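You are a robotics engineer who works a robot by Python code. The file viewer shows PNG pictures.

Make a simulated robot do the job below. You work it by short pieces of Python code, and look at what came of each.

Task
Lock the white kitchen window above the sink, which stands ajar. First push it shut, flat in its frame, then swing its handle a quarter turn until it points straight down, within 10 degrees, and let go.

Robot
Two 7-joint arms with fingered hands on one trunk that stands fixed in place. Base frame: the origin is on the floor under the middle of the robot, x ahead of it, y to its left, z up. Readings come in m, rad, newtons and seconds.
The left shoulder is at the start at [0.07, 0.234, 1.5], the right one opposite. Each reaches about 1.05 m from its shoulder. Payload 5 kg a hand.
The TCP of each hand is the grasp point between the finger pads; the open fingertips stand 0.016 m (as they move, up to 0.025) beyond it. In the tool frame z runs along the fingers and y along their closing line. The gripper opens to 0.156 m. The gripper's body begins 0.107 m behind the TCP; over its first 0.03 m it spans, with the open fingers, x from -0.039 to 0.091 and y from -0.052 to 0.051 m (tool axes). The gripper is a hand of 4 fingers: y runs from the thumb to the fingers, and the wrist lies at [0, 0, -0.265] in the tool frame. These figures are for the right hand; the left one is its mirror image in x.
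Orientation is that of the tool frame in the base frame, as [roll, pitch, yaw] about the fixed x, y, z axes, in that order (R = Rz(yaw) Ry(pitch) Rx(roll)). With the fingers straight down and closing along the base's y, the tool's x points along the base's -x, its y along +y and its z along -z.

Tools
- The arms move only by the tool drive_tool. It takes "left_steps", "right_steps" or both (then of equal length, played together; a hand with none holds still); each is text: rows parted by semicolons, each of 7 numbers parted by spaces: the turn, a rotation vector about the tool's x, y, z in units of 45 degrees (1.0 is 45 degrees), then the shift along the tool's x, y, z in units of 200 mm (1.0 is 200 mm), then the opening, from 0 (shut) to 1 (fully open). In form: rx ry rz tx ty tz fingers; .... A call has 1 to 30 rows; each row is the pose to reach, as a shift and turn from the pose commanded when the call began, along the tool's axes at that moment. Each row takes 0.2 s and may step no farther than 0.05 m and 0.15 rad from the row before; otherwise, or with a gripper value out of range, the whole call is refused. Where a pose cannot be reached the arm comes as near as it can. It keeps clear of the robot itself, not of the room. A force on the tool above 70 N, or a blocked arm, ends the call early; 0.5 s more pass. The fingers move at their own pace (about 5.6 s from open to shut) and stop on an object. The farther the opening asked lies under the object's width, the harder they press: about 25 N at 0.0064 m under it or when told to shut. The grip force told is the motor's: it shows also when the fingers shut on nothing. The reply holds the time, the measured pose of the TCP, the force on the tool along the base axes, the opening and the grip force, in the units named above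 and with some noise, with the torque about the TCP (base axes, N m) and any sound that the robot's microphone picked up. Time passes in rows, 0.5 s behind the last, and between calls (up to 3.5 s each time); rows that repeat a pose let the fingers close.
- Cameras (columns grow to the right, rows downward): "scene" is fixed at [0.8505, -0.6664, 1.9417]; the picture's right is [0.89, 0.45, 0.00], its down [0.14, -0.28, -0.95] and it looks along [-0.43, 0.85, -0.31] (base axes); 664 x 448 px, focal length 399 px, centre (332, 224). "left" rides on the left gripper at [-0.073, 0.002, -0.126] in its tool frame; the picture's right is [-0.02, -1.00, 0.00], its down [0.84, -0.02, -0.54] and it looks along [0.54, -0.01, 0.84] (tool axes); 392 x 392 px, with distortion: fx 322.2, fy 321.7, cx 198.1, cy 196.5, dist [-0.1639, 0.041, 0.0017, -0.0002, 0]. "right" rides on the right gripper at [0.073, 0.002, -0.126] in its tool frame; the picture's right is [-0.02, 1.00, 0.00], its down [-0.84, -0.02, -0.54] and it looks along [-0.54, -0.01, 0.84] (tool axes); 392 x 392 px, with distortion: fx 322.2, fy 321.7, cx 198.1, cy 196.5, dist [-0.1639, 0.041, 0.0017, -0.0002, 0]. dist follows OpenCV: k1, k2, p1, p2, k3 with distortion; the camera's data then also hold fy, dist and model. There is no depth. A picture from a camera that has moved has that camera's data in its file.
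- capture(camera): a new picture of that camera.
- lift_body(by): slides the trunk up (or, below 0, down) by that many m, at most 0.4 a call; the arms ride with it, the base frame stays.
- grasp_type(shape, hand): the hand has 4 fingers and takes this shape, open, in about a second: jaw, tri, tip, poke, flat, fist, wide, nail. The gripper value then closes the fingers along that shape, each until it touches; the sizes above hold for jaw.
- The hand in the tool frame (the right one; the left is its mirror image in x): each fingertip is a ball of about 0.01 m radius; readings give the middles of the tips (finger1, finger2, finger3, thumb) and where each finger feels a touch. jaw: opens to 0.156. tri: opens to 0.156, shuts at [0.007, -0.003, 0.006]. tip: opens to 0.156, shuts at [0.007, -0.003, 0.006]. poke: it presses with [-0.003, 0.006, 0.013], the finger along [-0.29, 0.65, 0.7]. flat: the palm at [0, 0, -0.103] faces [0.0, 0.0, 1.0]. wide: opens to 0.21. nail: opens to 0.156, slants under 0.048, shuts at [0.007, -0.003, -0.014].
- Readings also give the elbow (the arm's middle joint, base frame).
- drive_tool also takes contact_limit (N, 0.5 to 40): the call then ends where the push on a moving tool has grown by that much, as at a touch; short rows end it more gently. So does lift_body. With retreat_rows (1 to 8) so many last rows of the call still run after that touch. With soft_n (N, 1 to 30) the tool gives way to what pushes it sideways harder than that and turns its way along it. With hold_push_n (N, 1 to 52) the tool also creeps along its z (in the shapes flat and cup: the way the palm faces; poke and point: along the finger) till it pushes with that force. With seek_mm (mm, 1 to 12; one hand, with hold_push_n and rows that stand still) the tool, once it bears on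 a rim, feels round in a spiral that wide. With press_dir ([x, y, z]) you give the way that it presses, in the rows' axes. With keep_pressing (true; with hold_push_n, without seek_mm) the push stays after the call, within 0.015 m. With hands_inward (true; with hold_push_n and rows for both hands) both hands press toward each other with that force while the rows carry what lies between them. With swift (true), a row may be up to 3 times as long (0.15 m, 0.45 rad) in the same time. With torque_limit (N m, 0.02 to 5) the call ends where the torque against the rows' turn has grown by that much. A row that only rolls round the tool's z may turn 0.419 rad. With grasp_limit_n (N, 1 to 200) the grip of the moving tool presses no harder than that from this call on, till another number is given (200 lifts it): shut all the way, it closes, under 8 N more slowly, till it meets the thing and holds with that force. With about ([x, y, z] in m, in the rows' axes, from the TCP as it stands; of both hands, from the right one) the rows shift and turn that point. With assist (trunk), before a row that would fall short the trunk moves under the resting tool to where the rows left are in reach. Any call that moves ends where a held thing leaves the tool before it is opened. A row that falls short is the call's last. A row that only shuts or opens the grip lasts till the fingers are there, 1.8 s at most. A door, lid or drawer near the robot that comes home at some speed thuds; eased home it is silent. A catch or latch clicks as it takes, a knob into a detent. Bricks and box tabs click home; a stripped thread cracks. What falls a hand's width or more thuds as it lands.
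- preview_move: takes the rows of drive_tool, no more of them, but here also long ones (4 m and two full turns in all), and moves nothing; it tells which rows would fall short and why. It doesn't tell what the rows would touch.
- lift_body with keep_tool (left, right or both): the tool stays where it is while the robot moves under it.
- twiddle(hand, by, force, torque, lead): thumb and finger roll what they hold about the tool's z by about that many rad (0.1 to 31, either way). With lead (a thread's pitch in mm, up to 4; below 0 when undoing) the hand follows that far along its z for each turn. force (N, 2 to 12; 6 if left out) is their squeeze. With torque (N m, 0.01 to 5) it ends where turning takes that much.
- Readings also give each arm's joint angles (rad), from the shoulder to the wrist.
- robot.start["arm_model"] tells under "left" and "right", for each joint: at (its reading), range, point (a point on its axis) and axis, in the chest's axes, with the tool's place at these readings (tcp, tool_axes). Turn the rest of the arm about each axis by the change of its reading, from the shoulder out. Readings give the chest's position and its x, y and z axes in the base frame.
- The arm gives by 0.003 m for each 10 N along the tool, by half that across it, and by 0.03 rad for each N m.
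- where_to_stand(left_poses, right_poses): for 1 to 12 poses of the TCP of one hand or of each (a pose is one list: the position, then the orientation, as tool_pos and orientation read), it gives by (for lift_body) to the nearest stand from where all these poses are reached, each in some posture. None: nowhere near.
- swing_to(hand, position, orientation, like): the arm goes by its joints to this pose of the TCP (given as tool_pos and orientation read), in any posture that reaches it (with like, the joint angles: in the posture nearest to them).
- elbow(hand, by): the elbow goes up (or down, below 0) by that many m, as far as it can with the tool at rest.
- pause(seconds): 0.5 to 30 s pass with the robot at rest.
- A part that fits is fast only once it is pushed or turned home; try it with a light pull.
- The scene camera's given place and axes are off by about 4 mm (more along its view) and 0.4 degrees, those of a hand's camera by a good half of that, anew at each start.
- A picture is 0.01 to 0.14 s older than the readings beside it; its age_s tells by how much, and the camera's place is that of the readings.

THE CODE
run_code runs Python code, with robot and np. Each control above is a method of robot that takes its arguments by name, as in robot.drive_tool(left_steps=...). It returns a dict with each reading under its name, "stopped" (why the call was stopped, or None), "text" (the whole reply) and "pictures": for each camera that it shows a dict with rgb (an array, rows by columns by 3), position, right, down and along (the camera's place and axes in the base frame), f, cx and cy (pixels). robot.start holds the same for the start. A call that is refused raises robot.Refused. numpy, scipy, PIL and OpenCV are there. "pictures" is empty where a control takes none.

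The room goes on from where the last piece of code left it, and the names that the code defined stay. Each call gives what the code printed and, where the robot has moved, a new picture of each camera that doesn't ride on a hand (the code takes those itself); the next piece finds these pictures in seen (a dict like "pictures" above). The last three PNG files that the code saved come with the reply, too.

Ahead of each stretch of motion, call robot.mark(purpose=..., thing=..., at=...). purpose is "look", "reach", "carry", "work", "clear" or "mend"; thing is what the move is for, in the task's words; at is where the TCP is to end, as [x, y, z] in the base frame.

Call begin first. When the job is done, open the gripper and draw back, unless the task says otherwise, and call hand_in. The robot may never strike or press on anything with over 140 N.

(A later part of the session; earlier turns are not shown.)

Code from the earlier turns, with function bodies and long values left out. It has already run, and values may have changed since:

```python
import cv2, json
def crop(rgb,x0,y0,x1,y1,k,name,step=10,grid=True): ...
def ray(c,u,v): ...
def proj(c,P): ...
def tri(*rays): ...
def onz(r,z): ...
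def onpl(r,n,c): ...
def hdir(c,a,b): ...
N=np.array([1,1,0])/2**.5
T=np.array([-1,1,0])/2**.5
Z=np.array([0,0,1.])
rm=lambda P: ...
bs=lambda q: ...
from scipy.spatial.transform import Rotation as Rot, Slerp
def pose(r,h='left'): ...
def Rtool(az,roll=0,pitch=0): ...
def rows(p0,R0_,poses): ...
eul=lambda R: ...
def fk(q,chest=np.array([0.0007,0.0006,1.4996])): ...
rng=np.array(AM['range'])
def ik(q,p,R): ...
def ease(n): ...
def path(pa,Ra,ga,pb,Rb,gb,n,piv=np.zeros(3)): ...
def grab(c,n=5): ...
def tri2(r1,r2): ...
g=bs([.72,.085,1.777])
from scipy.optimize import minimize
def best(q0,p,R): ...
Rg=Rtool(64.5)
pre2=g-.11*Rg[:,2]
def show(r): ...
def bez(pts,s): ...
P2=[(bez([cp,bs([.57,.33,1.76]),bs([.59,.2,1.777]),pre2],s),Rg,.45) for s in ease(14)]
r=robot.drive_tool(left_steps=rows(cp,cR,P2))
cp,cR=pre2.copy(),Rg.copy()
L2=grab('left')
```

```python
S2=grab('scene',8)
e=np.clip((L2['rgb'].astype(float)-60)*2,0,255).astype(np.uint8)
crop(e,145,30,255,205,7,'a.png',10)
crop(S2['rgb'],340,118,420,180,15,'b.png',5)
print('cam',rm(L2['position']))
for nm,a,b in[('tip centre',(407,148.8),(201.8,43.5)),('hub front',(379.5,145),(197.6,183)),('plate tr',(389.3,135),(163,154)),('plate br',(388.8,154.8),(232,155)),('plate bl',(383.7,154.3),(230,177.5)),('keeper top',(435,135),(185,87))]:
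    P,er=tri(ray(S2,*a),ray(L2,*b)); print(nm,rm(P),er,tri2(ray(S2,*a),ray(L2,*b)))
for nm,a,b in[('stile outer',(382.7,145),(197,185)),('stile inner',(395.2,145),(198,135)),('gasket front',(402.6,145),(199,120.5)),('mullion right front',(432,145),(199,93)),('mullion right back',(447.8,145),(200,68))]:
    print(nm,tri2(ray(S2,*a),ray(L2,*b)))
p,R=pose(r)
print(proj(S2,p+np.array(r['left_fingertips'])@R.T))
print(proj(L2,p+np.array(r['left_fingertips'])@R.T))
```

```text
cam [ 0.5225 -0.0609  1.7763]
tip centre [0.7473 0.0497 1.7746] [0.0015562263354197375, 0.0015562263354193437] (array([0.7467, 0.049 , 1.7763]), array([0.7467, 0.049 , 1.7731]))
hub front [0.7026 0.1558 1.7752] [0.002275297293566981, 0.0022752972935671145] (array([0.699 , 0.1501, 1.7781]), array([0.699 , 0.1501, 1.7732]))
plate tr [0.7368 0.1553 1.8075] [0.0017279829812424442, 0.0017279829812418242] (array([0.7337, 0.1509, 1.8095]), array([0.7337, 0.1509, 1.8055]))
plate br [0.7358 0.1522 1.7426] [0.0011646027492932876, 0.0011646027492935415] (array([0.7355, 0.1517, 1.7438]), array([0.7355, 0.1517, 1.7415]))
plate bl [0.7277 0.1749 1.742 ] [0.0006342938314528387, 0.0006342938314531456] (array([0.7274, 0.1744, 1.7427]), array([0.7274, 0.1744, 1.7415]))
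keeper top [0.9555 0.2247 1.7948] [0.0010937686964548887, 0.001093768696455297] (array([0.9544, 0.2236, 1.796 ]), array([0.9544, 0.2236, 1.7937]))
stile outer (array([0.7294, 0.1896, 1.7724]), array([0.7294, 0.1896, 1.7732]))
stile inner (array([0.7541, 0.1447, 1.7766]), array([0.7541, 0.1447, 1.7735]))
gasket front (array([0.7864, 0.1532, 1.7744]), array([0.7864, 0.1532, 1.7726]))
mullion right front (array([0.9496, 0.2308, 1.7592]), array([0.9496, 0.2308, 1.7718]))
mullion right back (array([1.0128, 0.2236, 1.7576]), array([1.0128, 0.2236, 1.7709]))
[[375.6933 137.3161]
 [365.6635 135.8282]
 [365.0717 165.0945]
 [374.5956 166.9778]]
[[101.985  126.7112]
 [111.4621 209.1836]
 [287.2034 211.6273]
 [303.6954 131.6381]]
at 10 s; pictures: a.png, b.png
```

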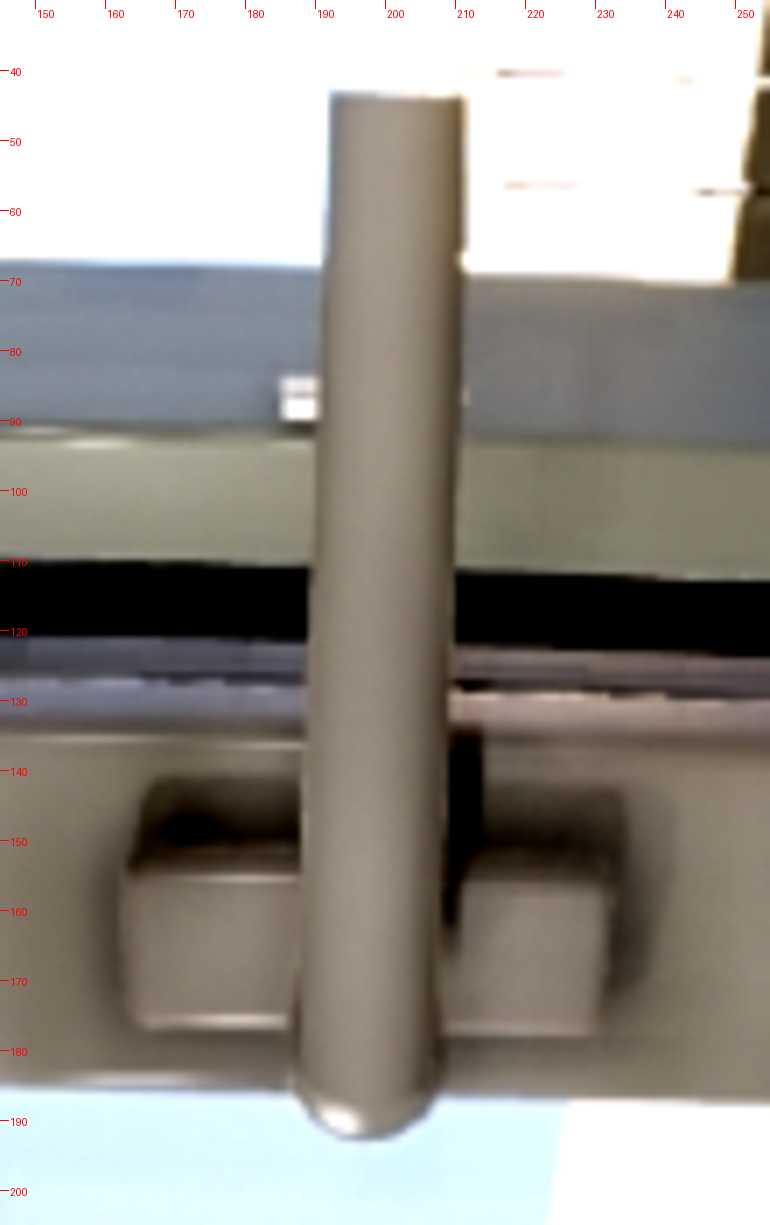

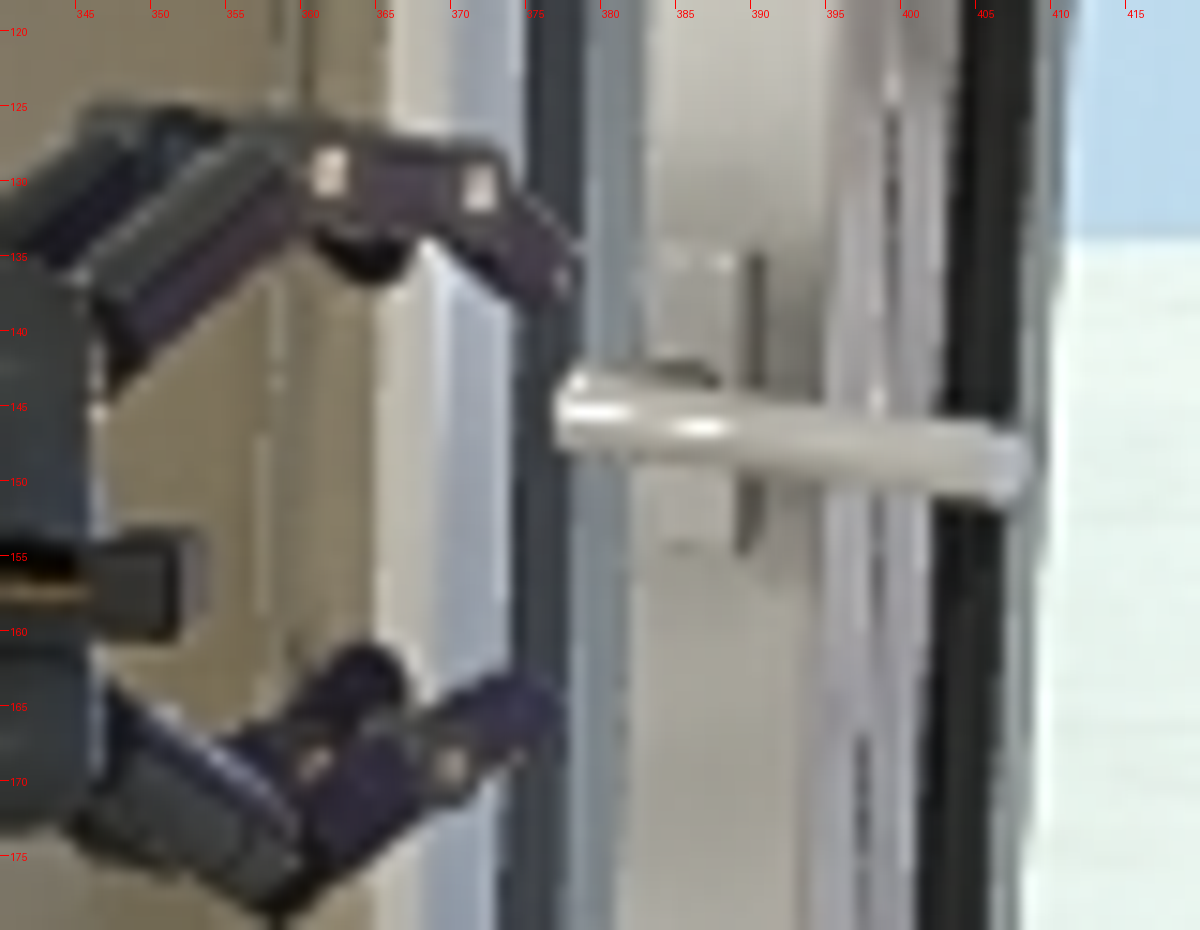

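```python
from scipy.ndimage import map_coordinates
def edgefit(rgb,a,b,w=2.5,n=40,mode='grad',sign=0):
    G=rgb.astype(float).mean(2); a=np.array(a,float);b=np.array(b,float); d=(b-a)/np.linalg.norm(b-a); nn=np.array([-d[1],d[0]]); pts=[]
    ts=np.arange(-w,w+.01,.1)
    for s in np.linspace(0,1,n):
        c=a+(b-a)*s; Q=c+ts[:,None]*nn
        v=map_coordinates(G,[Q[:,1]-.5,Q[:,0]-.5],order=3)
        gr=np.gradient(v)
        k=np.argmin(v) if mode=='min' else np.argmax(np.abs(gr) if sign==0 else sign*gr)
        pts.append(Q[k])
    vx,vy,x0,y0=cv2.fitLine(np.array(pts,np.float32),cv2.DIST_HUBER,0.3,.001,.001).ravel()
    o=np.array([x0,y0]);v=np.array([vx,vy]); 
    return o+v*((a-o)@v),o+v*((b-o)@v)
off=np.array([.6,1.3])
ls={}
for nm,a,b,mode,sg in[('gasket top/glass',(460,42),(523,34.4),'grad',1),('gasket top/rail',(412,45.2),(523,32),'grad',-1),('gasket bottom',(405,231),(493,261.2),'min',0),('sash bottom',(420,259.5),(488,286.6),'grad',0)]:
    A,B=edgefit(S2['rgb'],a,b,mode=mode,sign=sg); ls[nm]=(A,B); print(nm,A,B,hdir(S2,A+off,B+off)[1],hdir(S2,A,B)[1])
def vp(l1,l2):
    n1=np.cross(ray(S2,*l1[0])[1],ray(S2,*l1[1])[1]);n2=np.cross(ray(S2,*l2[0])[1],ray(S2,*l2[1])[1]);d=np.cross(n1,n2);d/=np.linalg.norm(d);return d,np.degrees(np.arctan2(d[1],d[0]))%180
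print(vp(ls['gasket top/rail'],ls['gasket bottom']),vp(ls['gasket top/glass'],ls['gasket bottom']))
l1=edgefit(L2['rgb'],(192.2,47),(188,165),w=2); l2=edgefit(L2['rgb'],(211.4,47),(208,165),w=2); print(l1,l2)
for i in(0,1):
    print(np.arccos(ray(L2,*l1[i])[1]@ray(L2,*l2[i])[1]))
for nm,a,b in[('tip centre',(406.7,148.8),(201.8,43.5)),('hub on lever axis',(380.3,145),(197.6,180)),('plate tr',(389.3,135),(163,154)),('plate bl',(383.7,154.3),(230,177.5)),('plate base r',(391,145),(199,142))]:
    print(nm,tri2(ray(S2,*(a+off)),ray(L2,*b)))
```

```text
gasket top/glass [459.9886  41.9004] [523.0358  34.7141] -26.805465254030583 -25.758392729309925
gasket top/rail [411.9868  45.0869] [523.01   32.085] -26.0098207772842 -25.01006634408927
gasket bottom [404.871  231.3758] [492.8691 261.5813] 155.21001622028487 154.94198271584057
sash bottom [420.2164 258.9658] [488.0589 286.4546] 154.41503095396612 154.1910191996438
(array([-0.906 ,  0.4234,  0.0001]), np.float64(154.9531592294897)) (array([-0.9047,  0.426 , -0.0013]), np.float64(154.783171044111))
(array([192.0408,  46.9937]), array([187.3336, 164.9734])) (array([212.0971,  47.0232]), array([208.1641, 165.0055]))
0.05822760896276749
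0.0644505978500289
tip centre (array([0.7485, 0.0499, 1.7721]), array([0.7485, 0.0499, 1.7731]))
hub on lever axis (array([0.7066, 0.1551, 1.773 ]), array([0.7066, 0.1551, 1.7731]))
plate tr (array([0.7385, 0.1557, 1.8047]), array([0.7385, 0.1557, 1.8062]))
plate bl (array([0.7329, 0.1807, 1.7372]), array([0.7329, 0.1807, 1.7405]))
plate base r (array([0.738 , 0.1388, 1.7737]), array([0.738 , 0.1388, 1.7726]))
at 10 s; pictures: none, as the robot has not moved
```

```python
a=np.radians(20); U=bs([np.cos(a),np.sin(a),0]); V=bs([-np.sin(a),np.cos(a),0])
g=0.7147*U-0.165*V+1.772*Z; Rg=Rtool(65)
cp,_=pose(r)
robot.mark(purpose='reach',thing='window handle',at=[float(v) for v in g])
P3=path(cp,cR,.45,g,Rg,.23,7)
r=robot.drive_tool(left_steps=rows(cp,cR,P3)); show(r)
cp,cR=g.copy(),Rg.copy(); print(rm(g))
L3=grab('left'); crop(L3['rgb'],0,0,392,392,3,'a.png',20)
S3=grab('scene',8); crop(S3['rgb'],350,118,430,180,15,'b.png',5)
```

```text
time: 12.1
left_tool_pos: [0.4523, 0.5769, 1.7753]
left_orientation: [1.573, 0.002, 2.707]
left_force: [0.5, -0.4, -0.5]
left_torque: [-0.02, -0.02, 0.0]
left_opening: 0.0361
left_grip_force: 0.0
left_shape: jaw
left_fingertips: [[-0.022, 0.0267, 0.0064], [0.0219, 0.0271, 0.0057], [0.0218, -0.0262, 0.0056], [-0.0219, -0.0276, 0.0062]]
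left_joint angles: [1.435, -0.07, 0.346, 2.124, 2.093, 1.442, 2.627]
left_elbow: [0.4212, 0.2195, 1.3651]
left joints allow a turn about the tool's z of: [6.109, -0.349]
trunk travel left (down, up): [-0.766, 0.174]
chest position: [-0.0, 0.0004, 1.3814] 
stopped: None room [0.7278 0.0881 1.7753]
[0.728  0.0894 1.772 ]
at 12 s; pictures: scene, a.png, b.png
```

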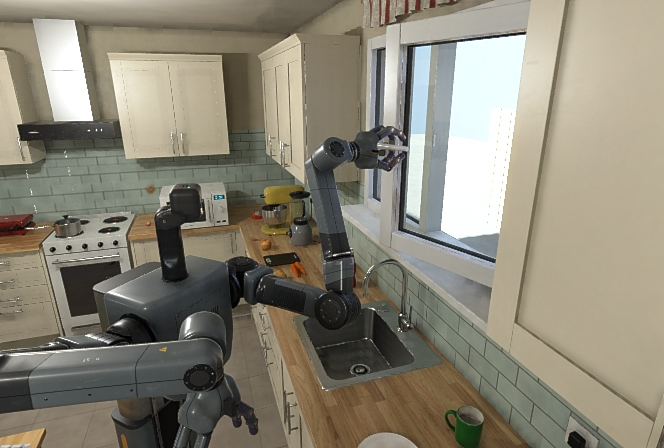

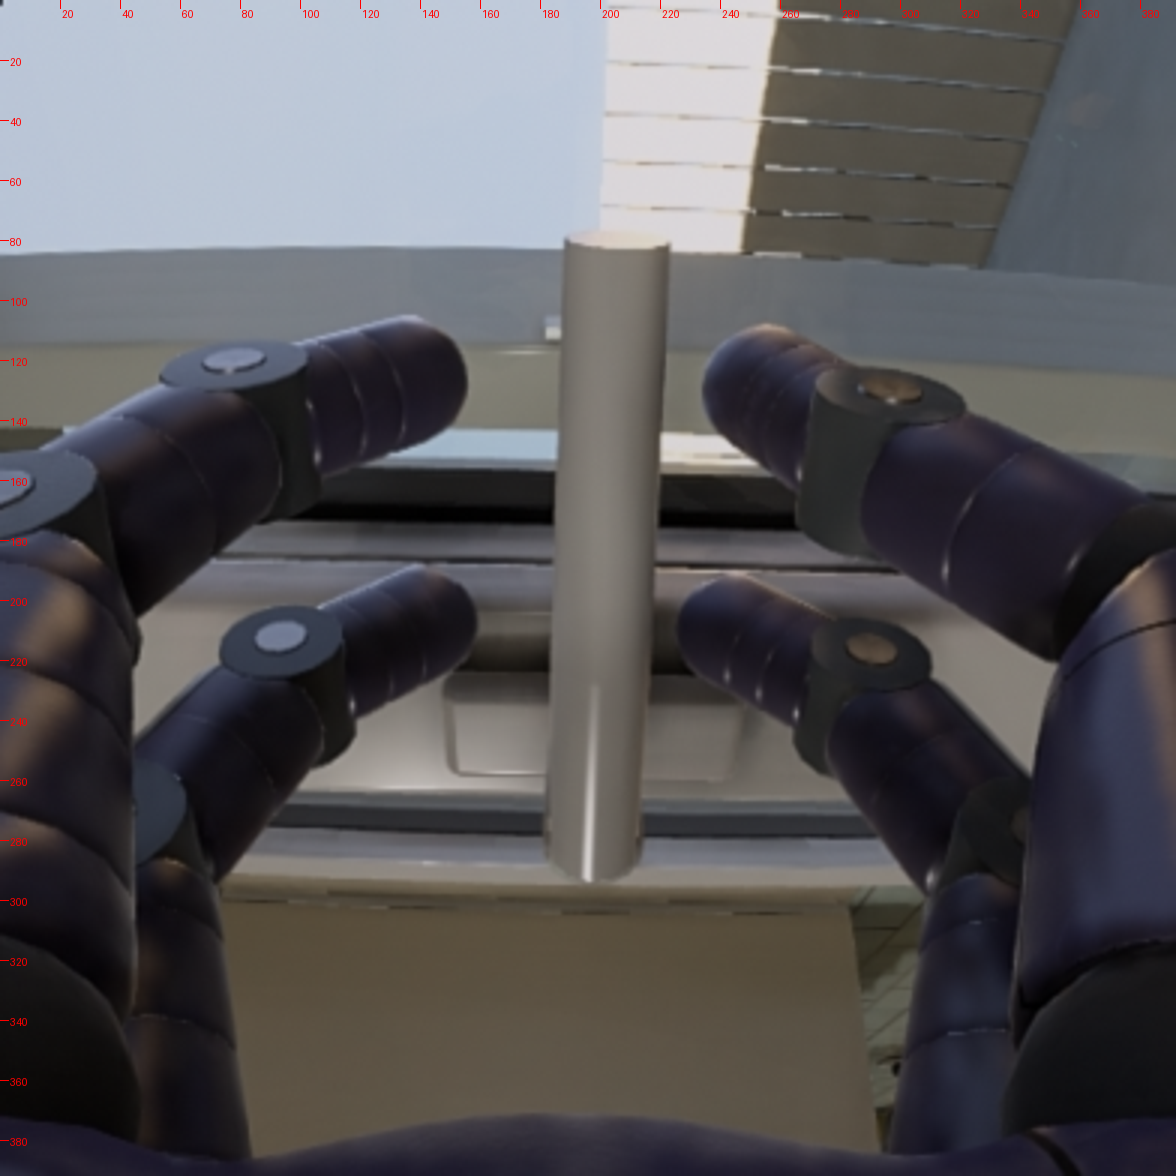

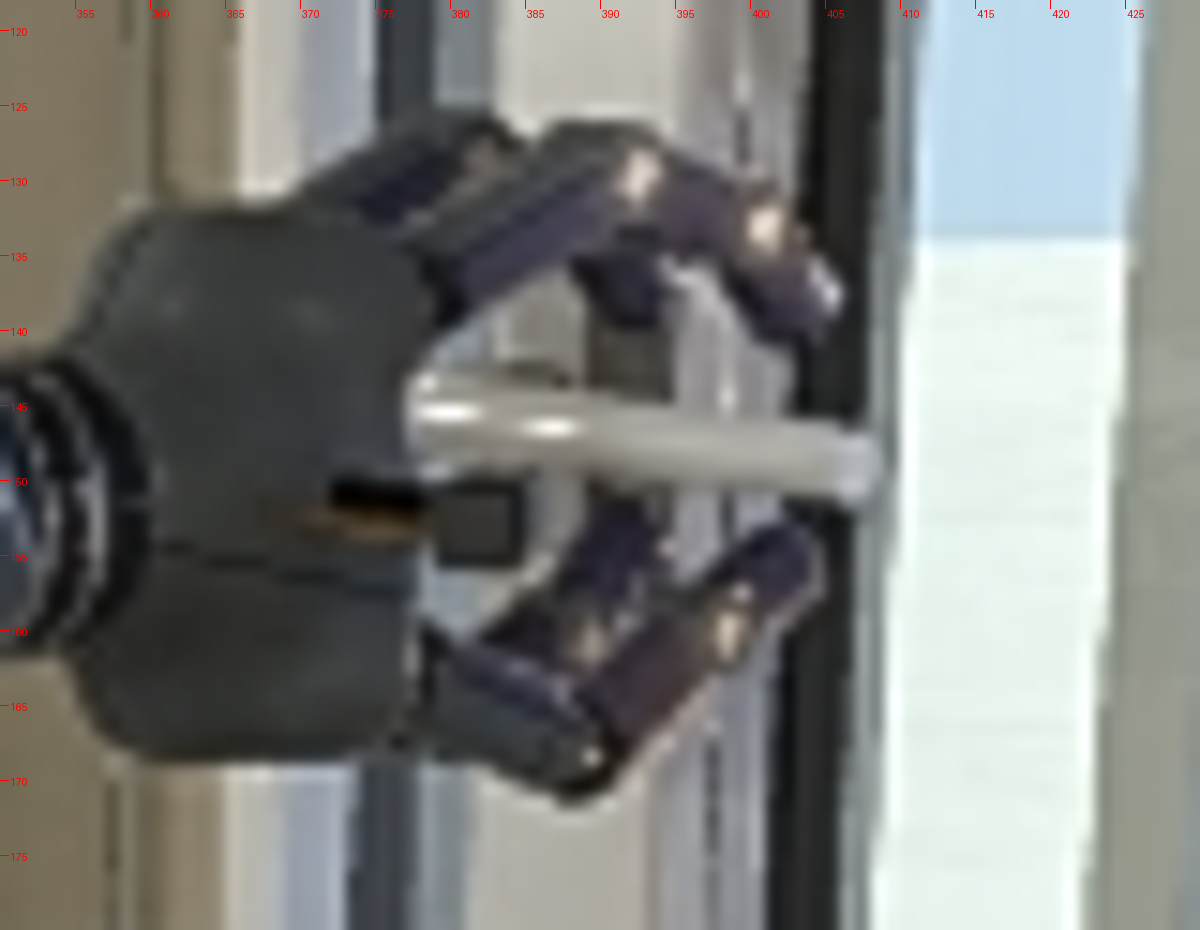

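```python
p,R=pose(r)
for nm,a,b,c in[('tip centre',(406.7,148.8),(201.8,43.3),(206,79.7)),('plate tr',(389.3,135),(163,154),(147.5,233)),('plate bl',(383.7,154.3),(230,177.5),(242,260))]:
    P,e=tri(ray(L2,*b),ray(L3,*c)); P2_,e2=tri(ray(S2,*(a+off)),ray(L3,*c)); print(nm,R.T@(P-p),np.round(e,4),R.T@(P2_-p),np.round(e2,4),rm(P2_))
print(proj(S3,p+np.array(r['left_fingertips'])@R.T))
l1=edgefit(L3['rgb'],(188,85),(182.3,255),w=2); l2=edgefit(L3['rgb'],(223,85),(214.7,255),w=2); print(l1,l2)
for i in(0,1): print(np.arccos(ray(L3,*l1[i])[1]@ray(L3,*l2[i])[1]))
print('mullion',tri2(ray(S2,432.6,146),ray(L3,199,117)), tri2(ray(S2,448.4,146),ray(L3,199,83)))
```

```text
tip centre [-0.0425 -0.0031  0.0134] [0.0008 0.0008] [-0.0445 -0.0034  0.0047] [0.0003 0.0003] [0.7475 0.0479 1.772 ]
plate tr [0.0615 0.0308 0.0367] [0.0007 0.0007] [0.0587 0.0296 0.0328] [0.0004 0.0004] [0.7384 0.1546 1.8047]
plate bl [ 0.0865 -0.0348  0.0389] [0. 0.] [ 0.3784 -0.0983  0.339 ] [0.0007 0.0007] [0.9159 0.5597 1.6755]
[[402.8118 139.7847]
 [392.448  138.5161]
 [391.6779 155.0868]
 [401.8035 157.0683]]
(array([187.8193,  84.9942]), array([182.3698, 255.0022])) (array([223.5123,  85.0255]), array([215.0541, 255.0176]))
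0.10660505260297254
0.1002344868145571
mullion (array([0.9559, 0.2363, 1.7546]), array([0.9559, 0.2363, 1.7707])) (array([1.0179, 0.2268, 1.7533]), array([1.0179, 0.2268, 1.7713]))
at 12 s; pictures: none, as the robot has not moved
```

```python
g2=cp-0.0037*Z
r=robot.drive_tool(left_steps=rows(cp,cR,[(g2,cR,.2),(g2,cR,0),(g2,cR,0),(g2,cR,0)])); show(r)
cp=g2
L4=grab('left'); crop(L4['rgb'],0,0,392,392,3,'a.png',20)
S4=grab('scene',8); crop(S4['rgb'],350,118,430,180,15,'b.png',5)
```

```text
time: 14.6
left_tool_pos: [0.4526, 0.5775, 1.7694]
left_orientation: [1.572, -0.001, 2.703]
left_force: [2.3, 0.7, -0.8]
left_mean force: [0.2, 0.74, -0.15]
left_torque: [-0.01, -0.01, -0.01]
left_opening: 0.0124
left_grip_force: 24.8
left_shape: jaw
left_fingertips: [[-0.022, 0.0154, 0.0064], [0.0225, 0.0152, 0.0059], [0.0218, -0.0149, 0.0061], [-0.0223, -0.0149, 0.0064]]
left_touch: [[-0.0225, 0.0088, 0.0068], [0.0216, 0.0086, 0.0043], [0.0225, -0.0082, 0.0052], [-0.022, -0.0098, 0.0054]]
left_joint angles: [1.426, -0.073, 0.349, 2.135, 2.098, 1.442, 2.621]
left_elbow: [0.4221, 0.2197, 1.362]
left joints allow a turn about the tool's z of: [6.109, -0.349]
trunk travel left (down, up): [-0.766, 0.174]
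chest position: [0.0003, 0.0008, 1.3814] 
stopped: None room [0.7284 0.0883 1.7694]
at 15 s; pictures: scene, a.png, b.png
```

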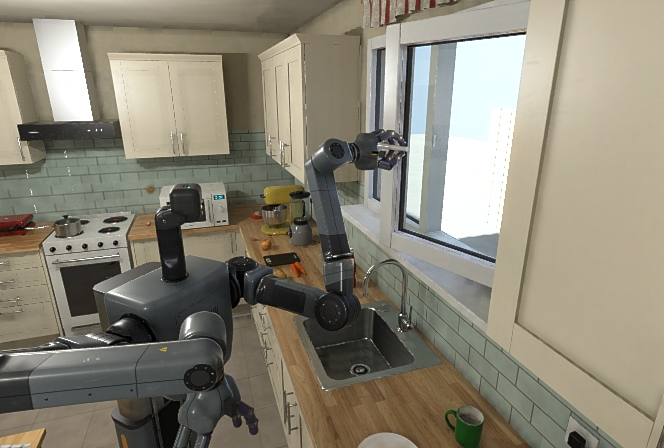

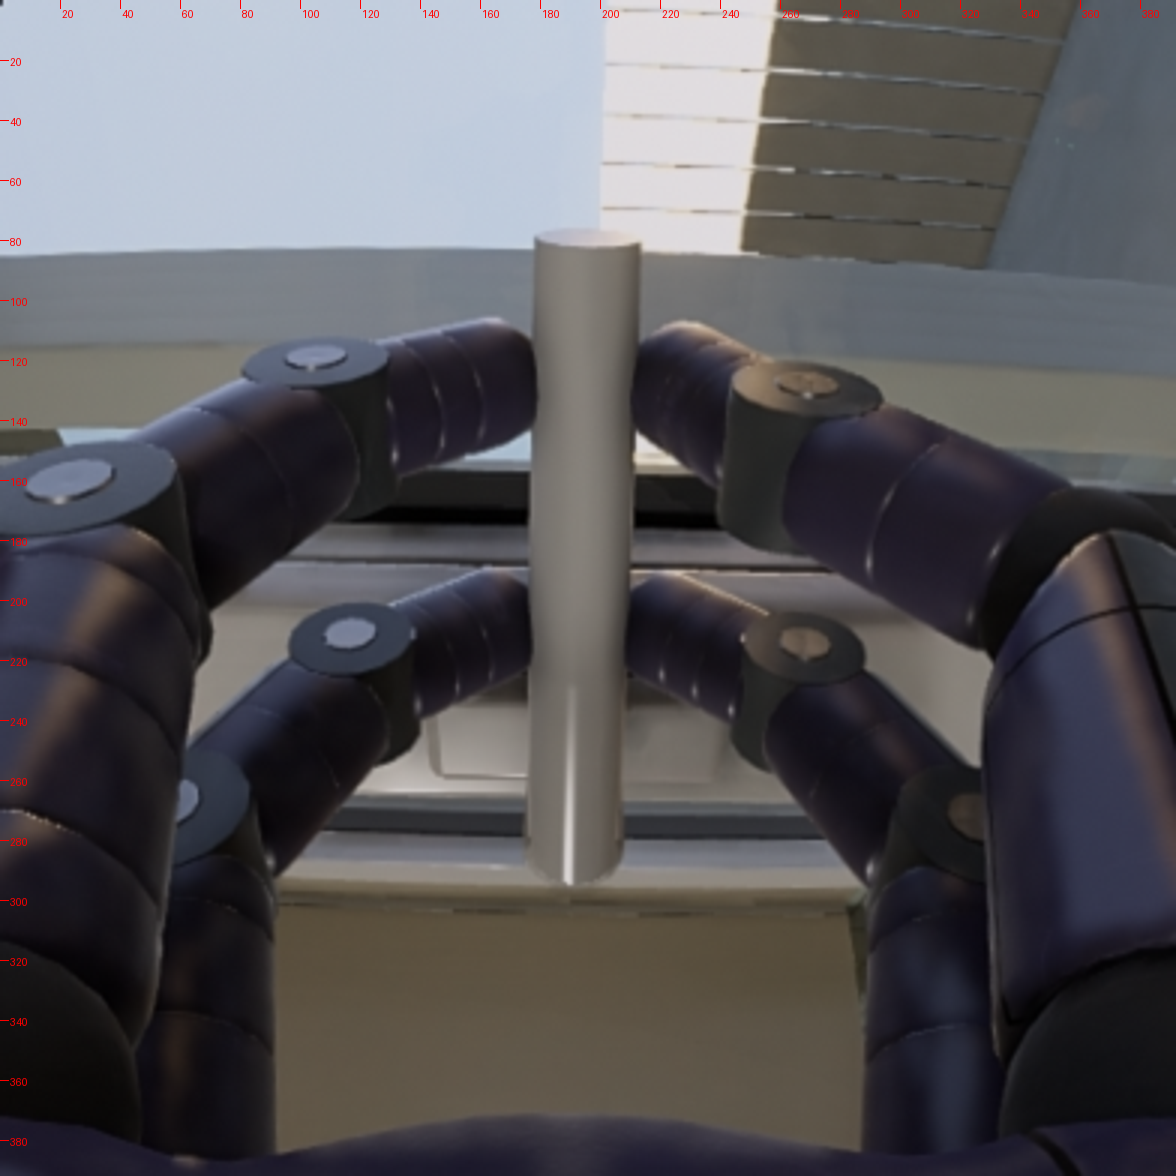

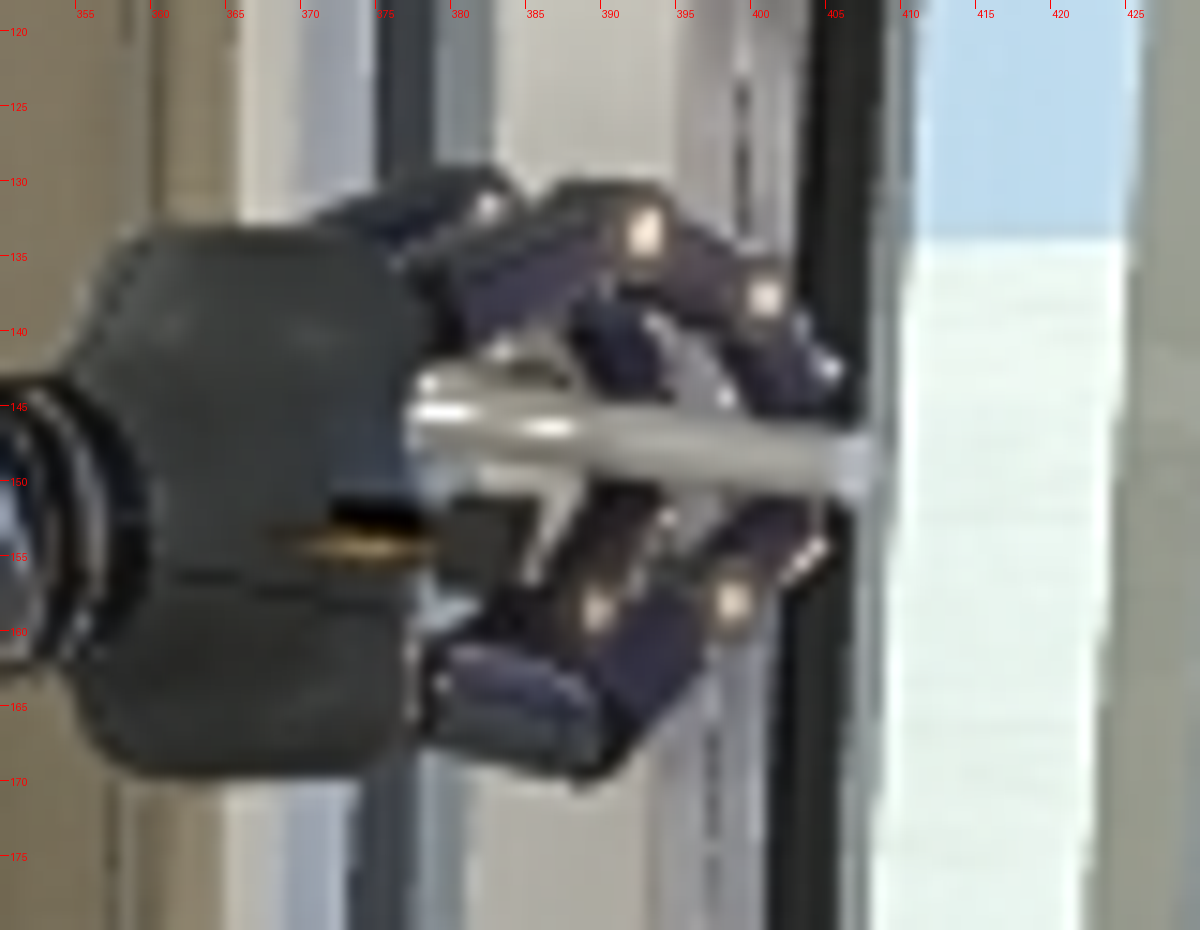

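```python
H=bs([.94,-.32,0])
def arc(p,R,H,deg):
    Q=Rot.from_euler('z',-deg,degrees=True).as_matrix(); return H+Q@(p-H),Q@R
robot.mark(purpose='work',thing='window',at=[float(v) for v in arc(cp,cR,H,20)[0]])
pg,Rg_=pose(r)
P4=[(*arc(cp,cR,H,15*s),0) for s in ease(14)]
r=robot.drive_tool(left_steps=rows(cp,cR,P4),soft_n=4); show(r)
print('planned',rm(P4[-1][0]),eul(P4[-1][1]))
L5=grab('left'); crop(L5['rgb'],0,0,392,392,3,'a.png',20)
S5=grab('scene',8); crop(S5['rgb'],340,0,560,340,4,'b.png',20)
```

```text
time: 17.9
left_tool_pos: [0.5063, 0.6857, 1.7708]
left_orientation: [1.57, -0.001, 2.421]
left_force: [2.9, -2.1, 0.6]
left_torque: [-0.01, 0.03, 0.12]
left_opening: 0.0124
left_grip_force: 25.3
left_shape: jaw
left_fingertips: [[-0.022, 0.0154, 0.0064], [0.0216, 0.0141, 0.0047], [0.0218, -0.0149, 0.0061], [-0.0223, -0.0149, 0.0064]]
left_touch: [[-0.0226, 0.0081, 0.0061], [0.022, 0.0075, 0.0045], [0.0222, -0.0083, 0.0056], [-0.0222, -0.0084, 0.0058]]
left_joint angles: [1.59, 0.012, 0.695, 1.93, 2.51, 1.368, 2.384]
left_elbow: [0.4223, 0.2579, 1.4127]
left joints allow a turn about the tool's z of: [5.76, -0.873]
trunk travel left (down, up): [-0.766, 0.174]
chest position: [0.0015, -0.001, 1.3818] 
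stopped: None room [0.8429 0.1269 1.7708]
planned [0.8412 0.1303 1.7683] [np.float64(1.5707963267948966), np.float64(0.0), np.float64(2.443460952792061)]
at 18 s; pictures: scene, a.png, b.png
```

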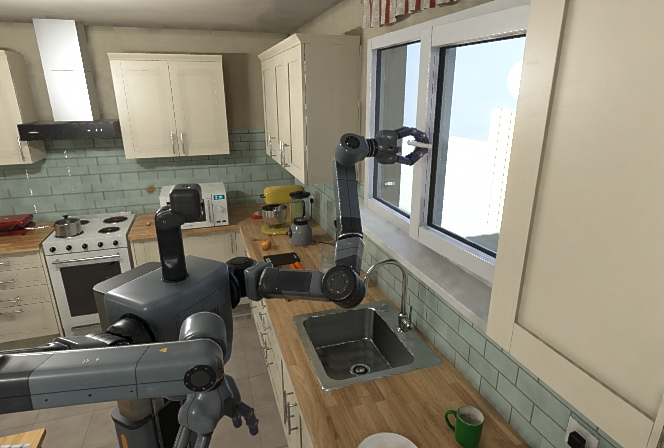

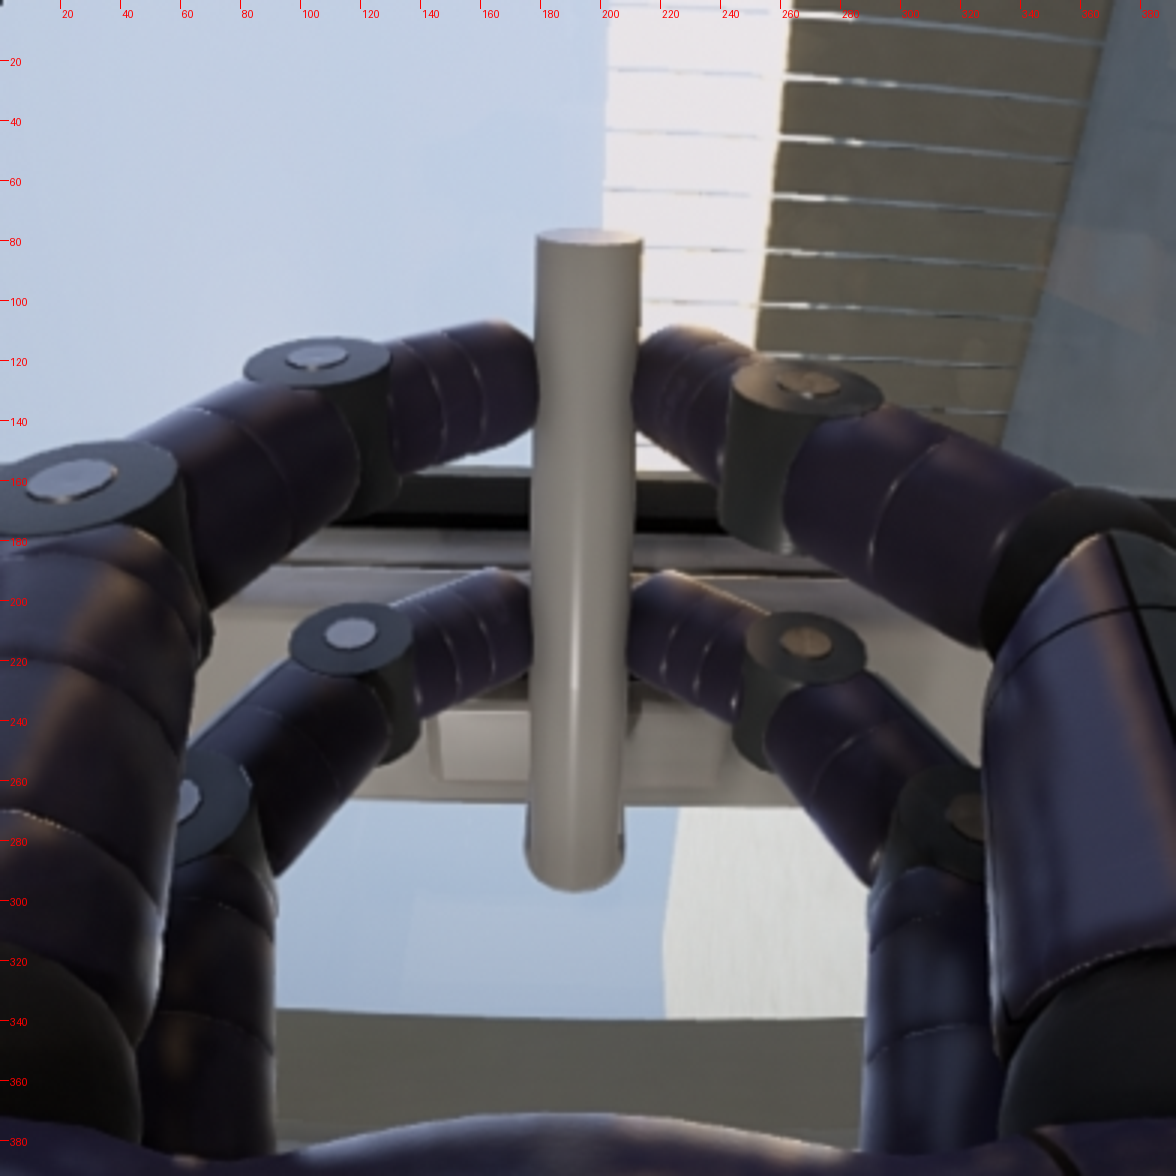

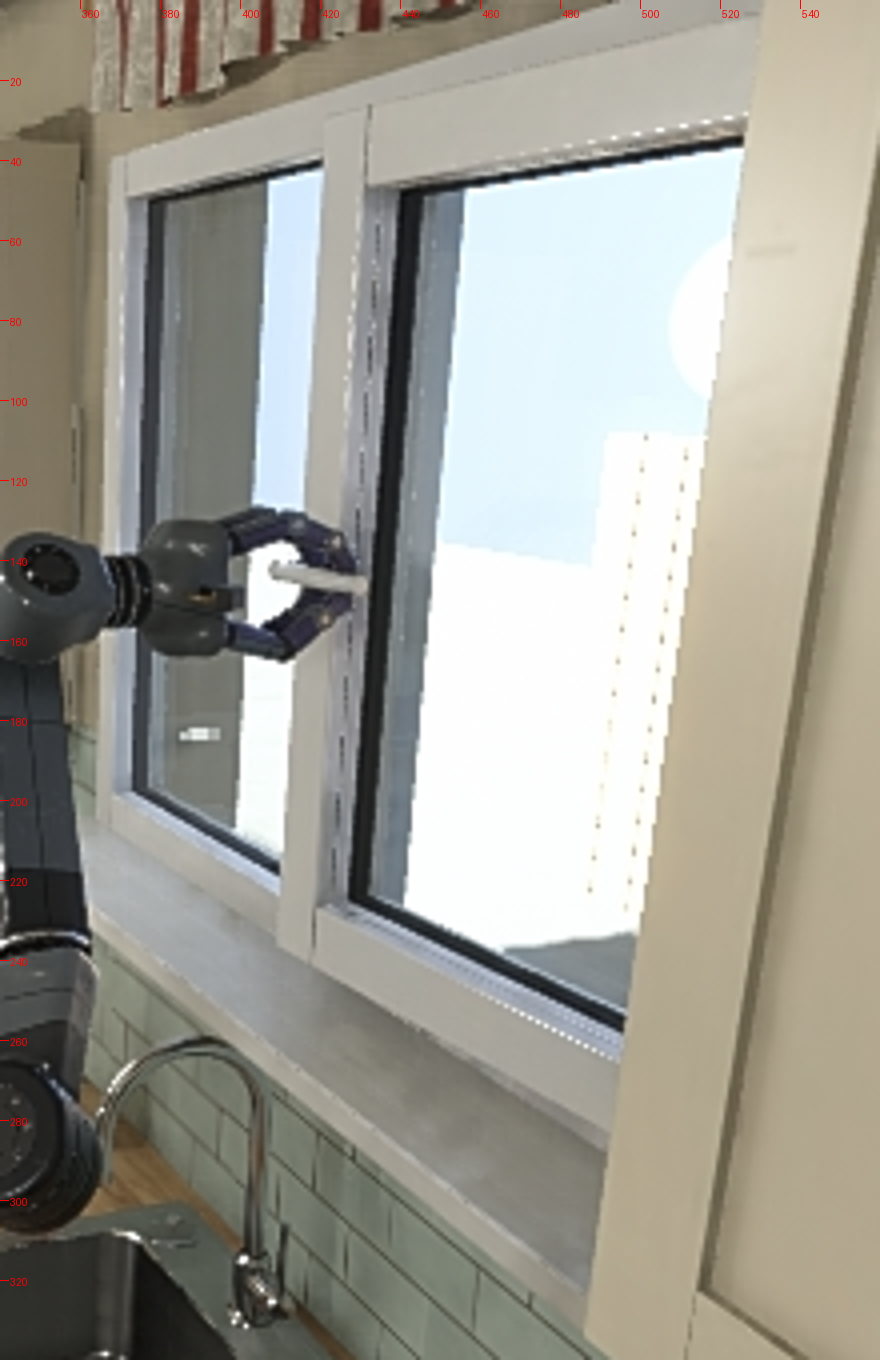

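```python
t5=edgefit(S5['rgb'],(444,46.4),(522,34.3),sign=-1); b5=edgefit(S5['rgb'],(434,226.8),(493,254.8),mode='min')
print(t5,b5,vp(t5,b5),hdir(S5,*t5)[1]%180,hdir(S5,*b5)[1]%180)
tf=edgefit(S5['rgb'],(381,48.6),(418,40),sign=-1); bf=edgefit(S5['rgb'],(378,199.5),(407,216.5),mode='min')
print('fixed',vp(tf,bf),hdir(S5,*tf)[1]%180,hdir(S5,*bf)[1]%180)
p5,R5=pose(r); d=rm(p5-pg)[:2]
for th in(13.5,14,15,16):
    a=np.radians(-th);Q=np.array([[np.cos(a),-np.sin(a)],[np.sin(a),np.cos(a)]]); h=rm(pg)[:2]-np.linalg.solve(Q-np.eye(2),d); print(th,h,rm(arc(pg,cR,bs([*h,0]),20)[0]))
```

```text
(array([444.0676,  46.8225]), array([522.009 ,  34.3561])) (array([433.7841, 227.2446]), array([492.5267, 255.7746])) (array([-0.7595,  0.6505,  0.0008]), np.float64(139.4183869293924)) 139.70720390348455 139.33086170938273
fixed (array([-0.7075,  0.7067,  0.0033]), np.float64(135.03306972692974)) 135.88710233697216 134.7257799232262
13.5 [ 0.9484 -0.376 ] [0.9005 0.1356 1.7694]
14 [ 0.9426 -0.3586] [0.8942 0.1346 1.7694]
15 [ 0.932  -0.3272] [0.8828 0.1329 1.7694]
16 [ 0.9227 -0.2997] [0.8728 0.1314 1.7694]
at 18 s; pictures: none, as the robot has not moved
```

```python
cp=p5-0.002*Z; cR=Rtool(48.7)
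H=bs([.927,-.313,0])
P5=[]
for s in np.linspace(0,1,10)[1:]:
    pp,_=arc(cp,cR,H,5.4*s); P5.append((pp-0.0005*s*T,Rtool(max(45,48.7-4.6*s)),0))
r=robot.drive_tool(left_steps=rows(cp,cR,P5),contact_limit=14); show(r); print('F room',rm(np.array(r['left_force'])))
L6=grab('left'); crop(L6['rgb'],0,0,392,392,3,'a.png',20)
S6=grab('scene',8); crop(S6['rgb'],340,0,560,340,4,'b.png',20)
```

```text
time: 20.1
left_tool_pos: [0.5287, 0.7127, 1.771]
left_orientation: [1.576, -0.003, 2.355]
left_force: [-3.8, -10.4, -2.1]
left_torque: [-0.07, 0.04, -0.08]
left_opening: 0.0125
left_grip_force: 24.1
left_shape: jaw
left_fingertips: [[-0.0224, 0.0144, 0.0048], [0.0216, 0.0141, 0.0047], [0.0218, -0.0149, 0.0061], [-0.0223, -0.0149, 0.0064]]
left_touch: [[-0.0219, 0.0078, 0.006], [0.022, 0.0079, 0.0053], [0.022, -0.009, 0.0042], [-0.0218, -0.0087, 0.0051]]
left_joint angles: [1.637, 0.066, 0.761, 1.817, 2.588, 1.349, 2.346]
left_elbow: [0.4173, 0.2805, 1.4275]
left joints allow a turn about the tool's z of: [5.585, -1.047]
trunk travel left (down, up): [-0.766, 0.174]
chest position: [-0.0002, -0.0016, 1.3791] 
stopped: None room [0.8778 0.1301 1.771 ]
F room [-10.0409  -4.6669  -2.1   ]
at 20 s; pictures: scene, a.png, b.png
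```

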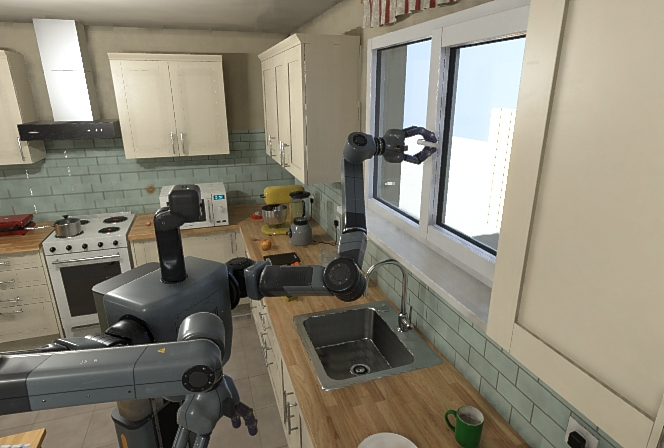

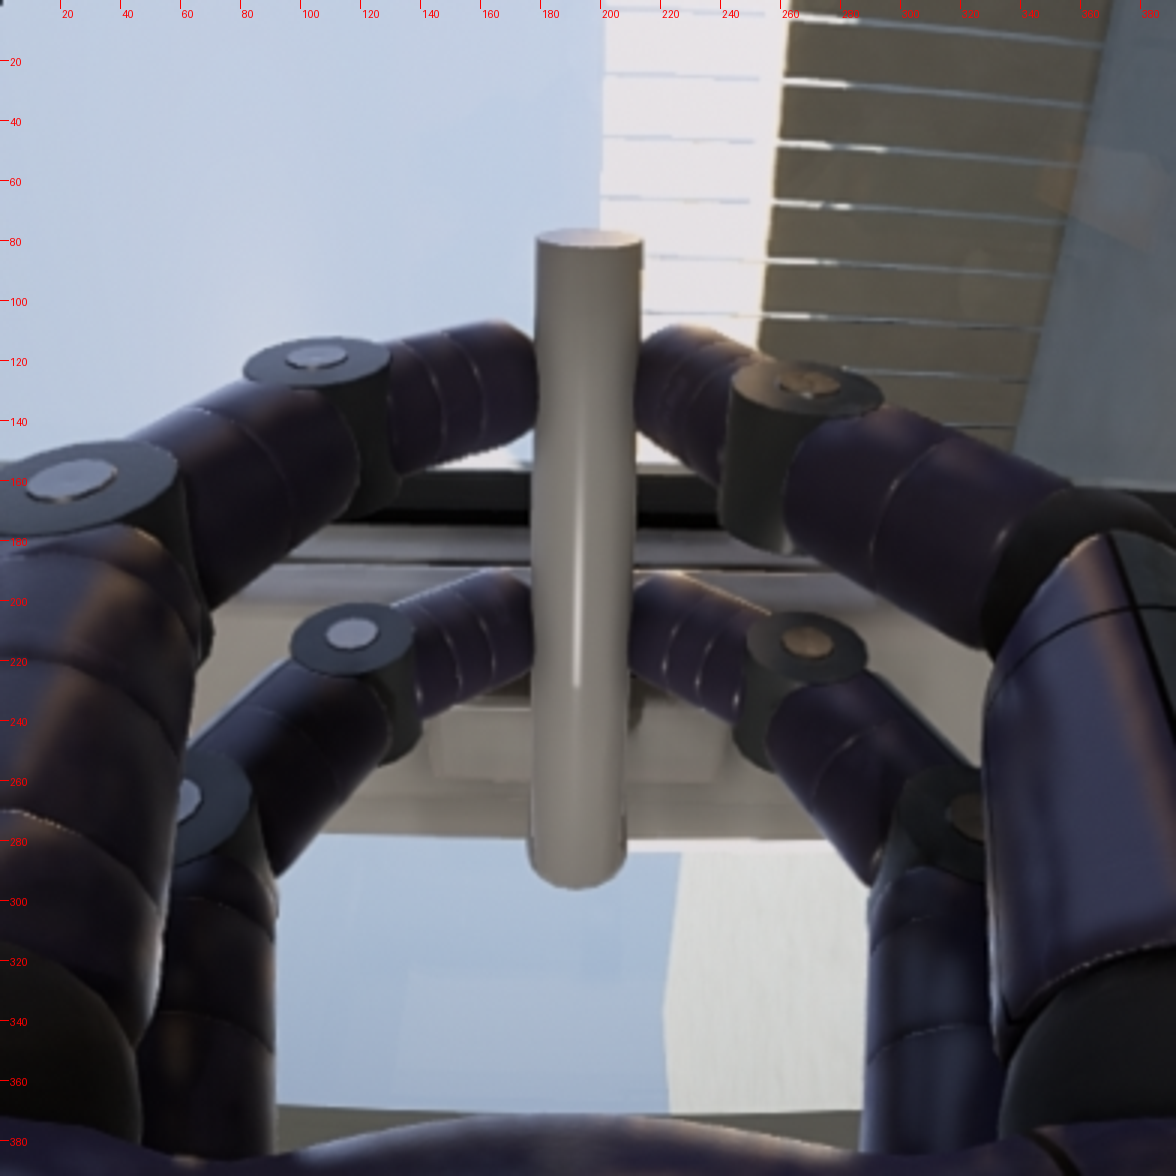

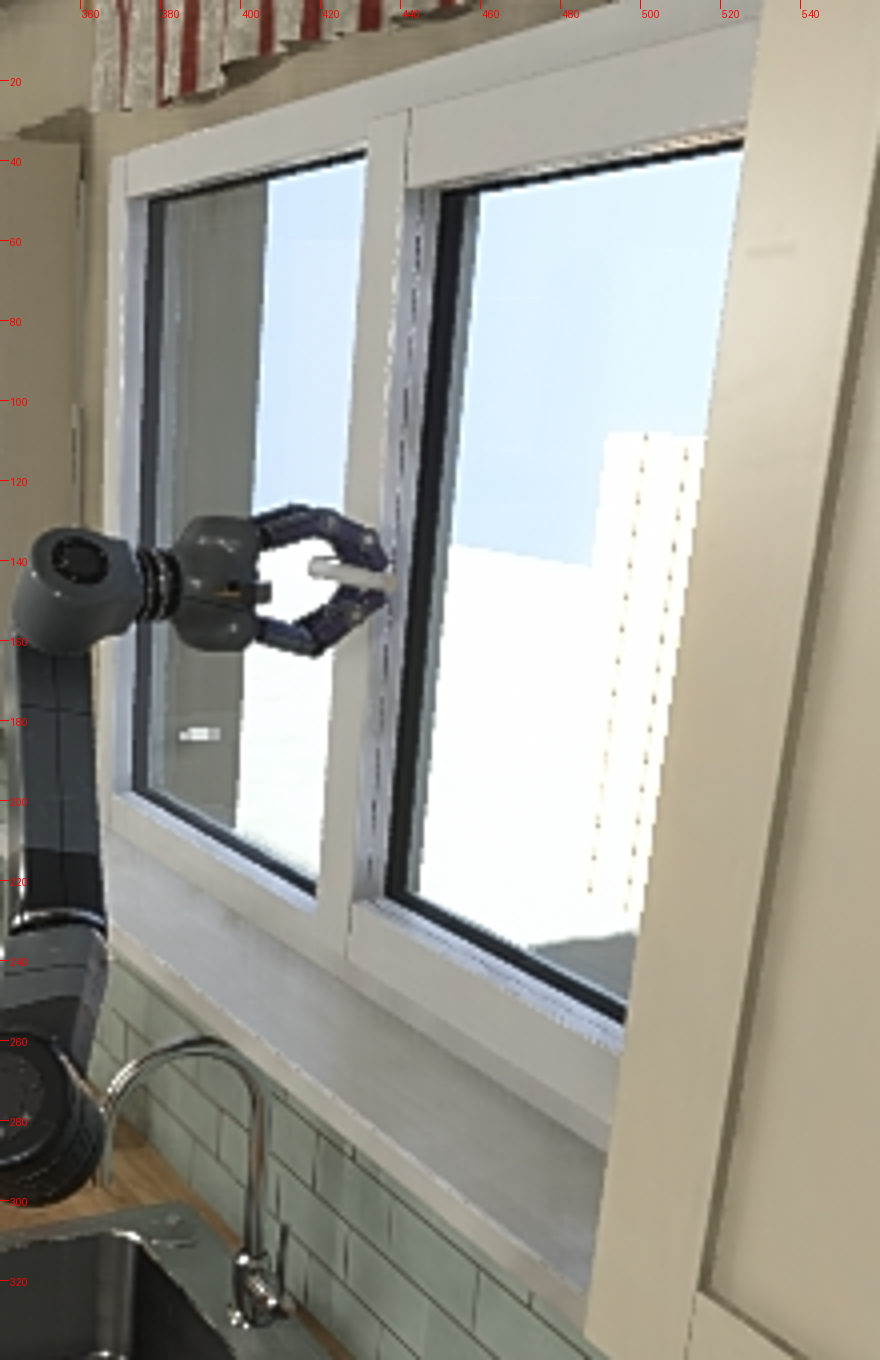

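```python
cp,cR=P5[-1][0],P5[-1][1]; print('cmd',rm(cp))
def sash(Sx):
    t=edgefit(Sx['rgb'],(454,46.5),(522,35.2),sign=-1); b=edgefit(Sx['rgb'],(442,225.5),(493,253),mode='min')
    v=edgefit(Sx['rgb'],(449.5,55),(436.8,218),sign=1,w=2.5,n=80)
    return vp(t,b)[1],hdir(Sx,*t)[1]%180,hdir(Sx,*b)[1]%180,(v[0]+v[1])/2
print(sash(S6))
tf=edgefit(S6['rgb'],(381,48.6),(429,37.6),sign=-1); bf=edgefit(S6['rgb'],(378,199.5),(417,222),mode='min')
print('fixed',vp(tf,bf),hdir(S6,*tf)[1]%180,hdir(S6,*bf)[1]%180)
c=robot.capture(camera='left'); print(c.keys())
def tcp_from(L): return L['position']-cR@np.array([-0.073,0.002,-0.126])
print(rm(tcp_from(L6)))
```

```text
cmd [0.8846 0.1323 1.7688]
(np.float64(134.90836122948434), np.float64(135.31966454317106), np.float64(134.78420046222556), array([443.094 , 136.4954]))
fixed (array([-0.71  ,  0.7042,  0.002 ]), np.float64(135.23597475085268)) 135.75085070143828 135.04783867748608
dict_keys(['stopped', 'text', 'taken', 'pictures'])
[0.878  0.1312 1.77  ]
at 20 s; pictures: none, as the robot has not moved
```

```python
p1=cp+0.004*N-0.0008*T
r=robot.drive_tool(left_steps=rows(cp,cR,[((cp+p1)/2,cR,0),(p1,cR,0)])); show(r); print('F room',rm(np.array(r['left_force'])))
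cp=p1
L7=grab('left'); crop(L7['rgb'],100,60,300,320,4,'a.png',20)
S7=grab('scene',8); print(sash(S7),rm(tcp_from(L7)))
```

```text
time: 21.1
left_tool_pos: [0.5289, 0.713, 1.7713]
left_orientation: [1.573, -0.002, 2.35]
left_force: [-7.7, -15.7, -6.2]
left_torque: [-0.05, 0.17, -0.05]
left_opening: 0.0129
left_grip_force: 25.1
left_shape: jaw
left_fingertips: [[-0.0224, 0.0144, 0.0048], [0.0216, 0.0141, 0.0047], [0.0218, -0.0149, 0.0061], [-0.0223, -0.0149, 0.0064]]
left_touch: [[-0.0214, 0.0082, 0.005], [0.0218, 0.0076, 0.0052], [0.0223, -0.0088, 0.005], [-0.0222, -0.0092, 0.0047]]
left_joint angles: [1.637, 0.066, 0.766, 1.813, 2.595, 1.346, 2.342]
left_elbow: [0.4162, 0.2782, 1.4216]
left joints allow a turn about the tool's z of: [5.585, -1.047]
trunk travel left (down, up): [-0.766, 0.174]
chest position: [-0.0, -0.0023, 1.3793] 
stopped: None room [0.8782 0.1302 1.7713]
F room [-16.5463  -5.6569  -6.2   ]
(np.float64(134.90684347759176), np.float64(135.31309950185056), np.float64(134.78420046222556), array([443.094 , 136.4954])) [0.8776 0.1316 1.7702]
at 21 s; pictures: scene, a.png
```

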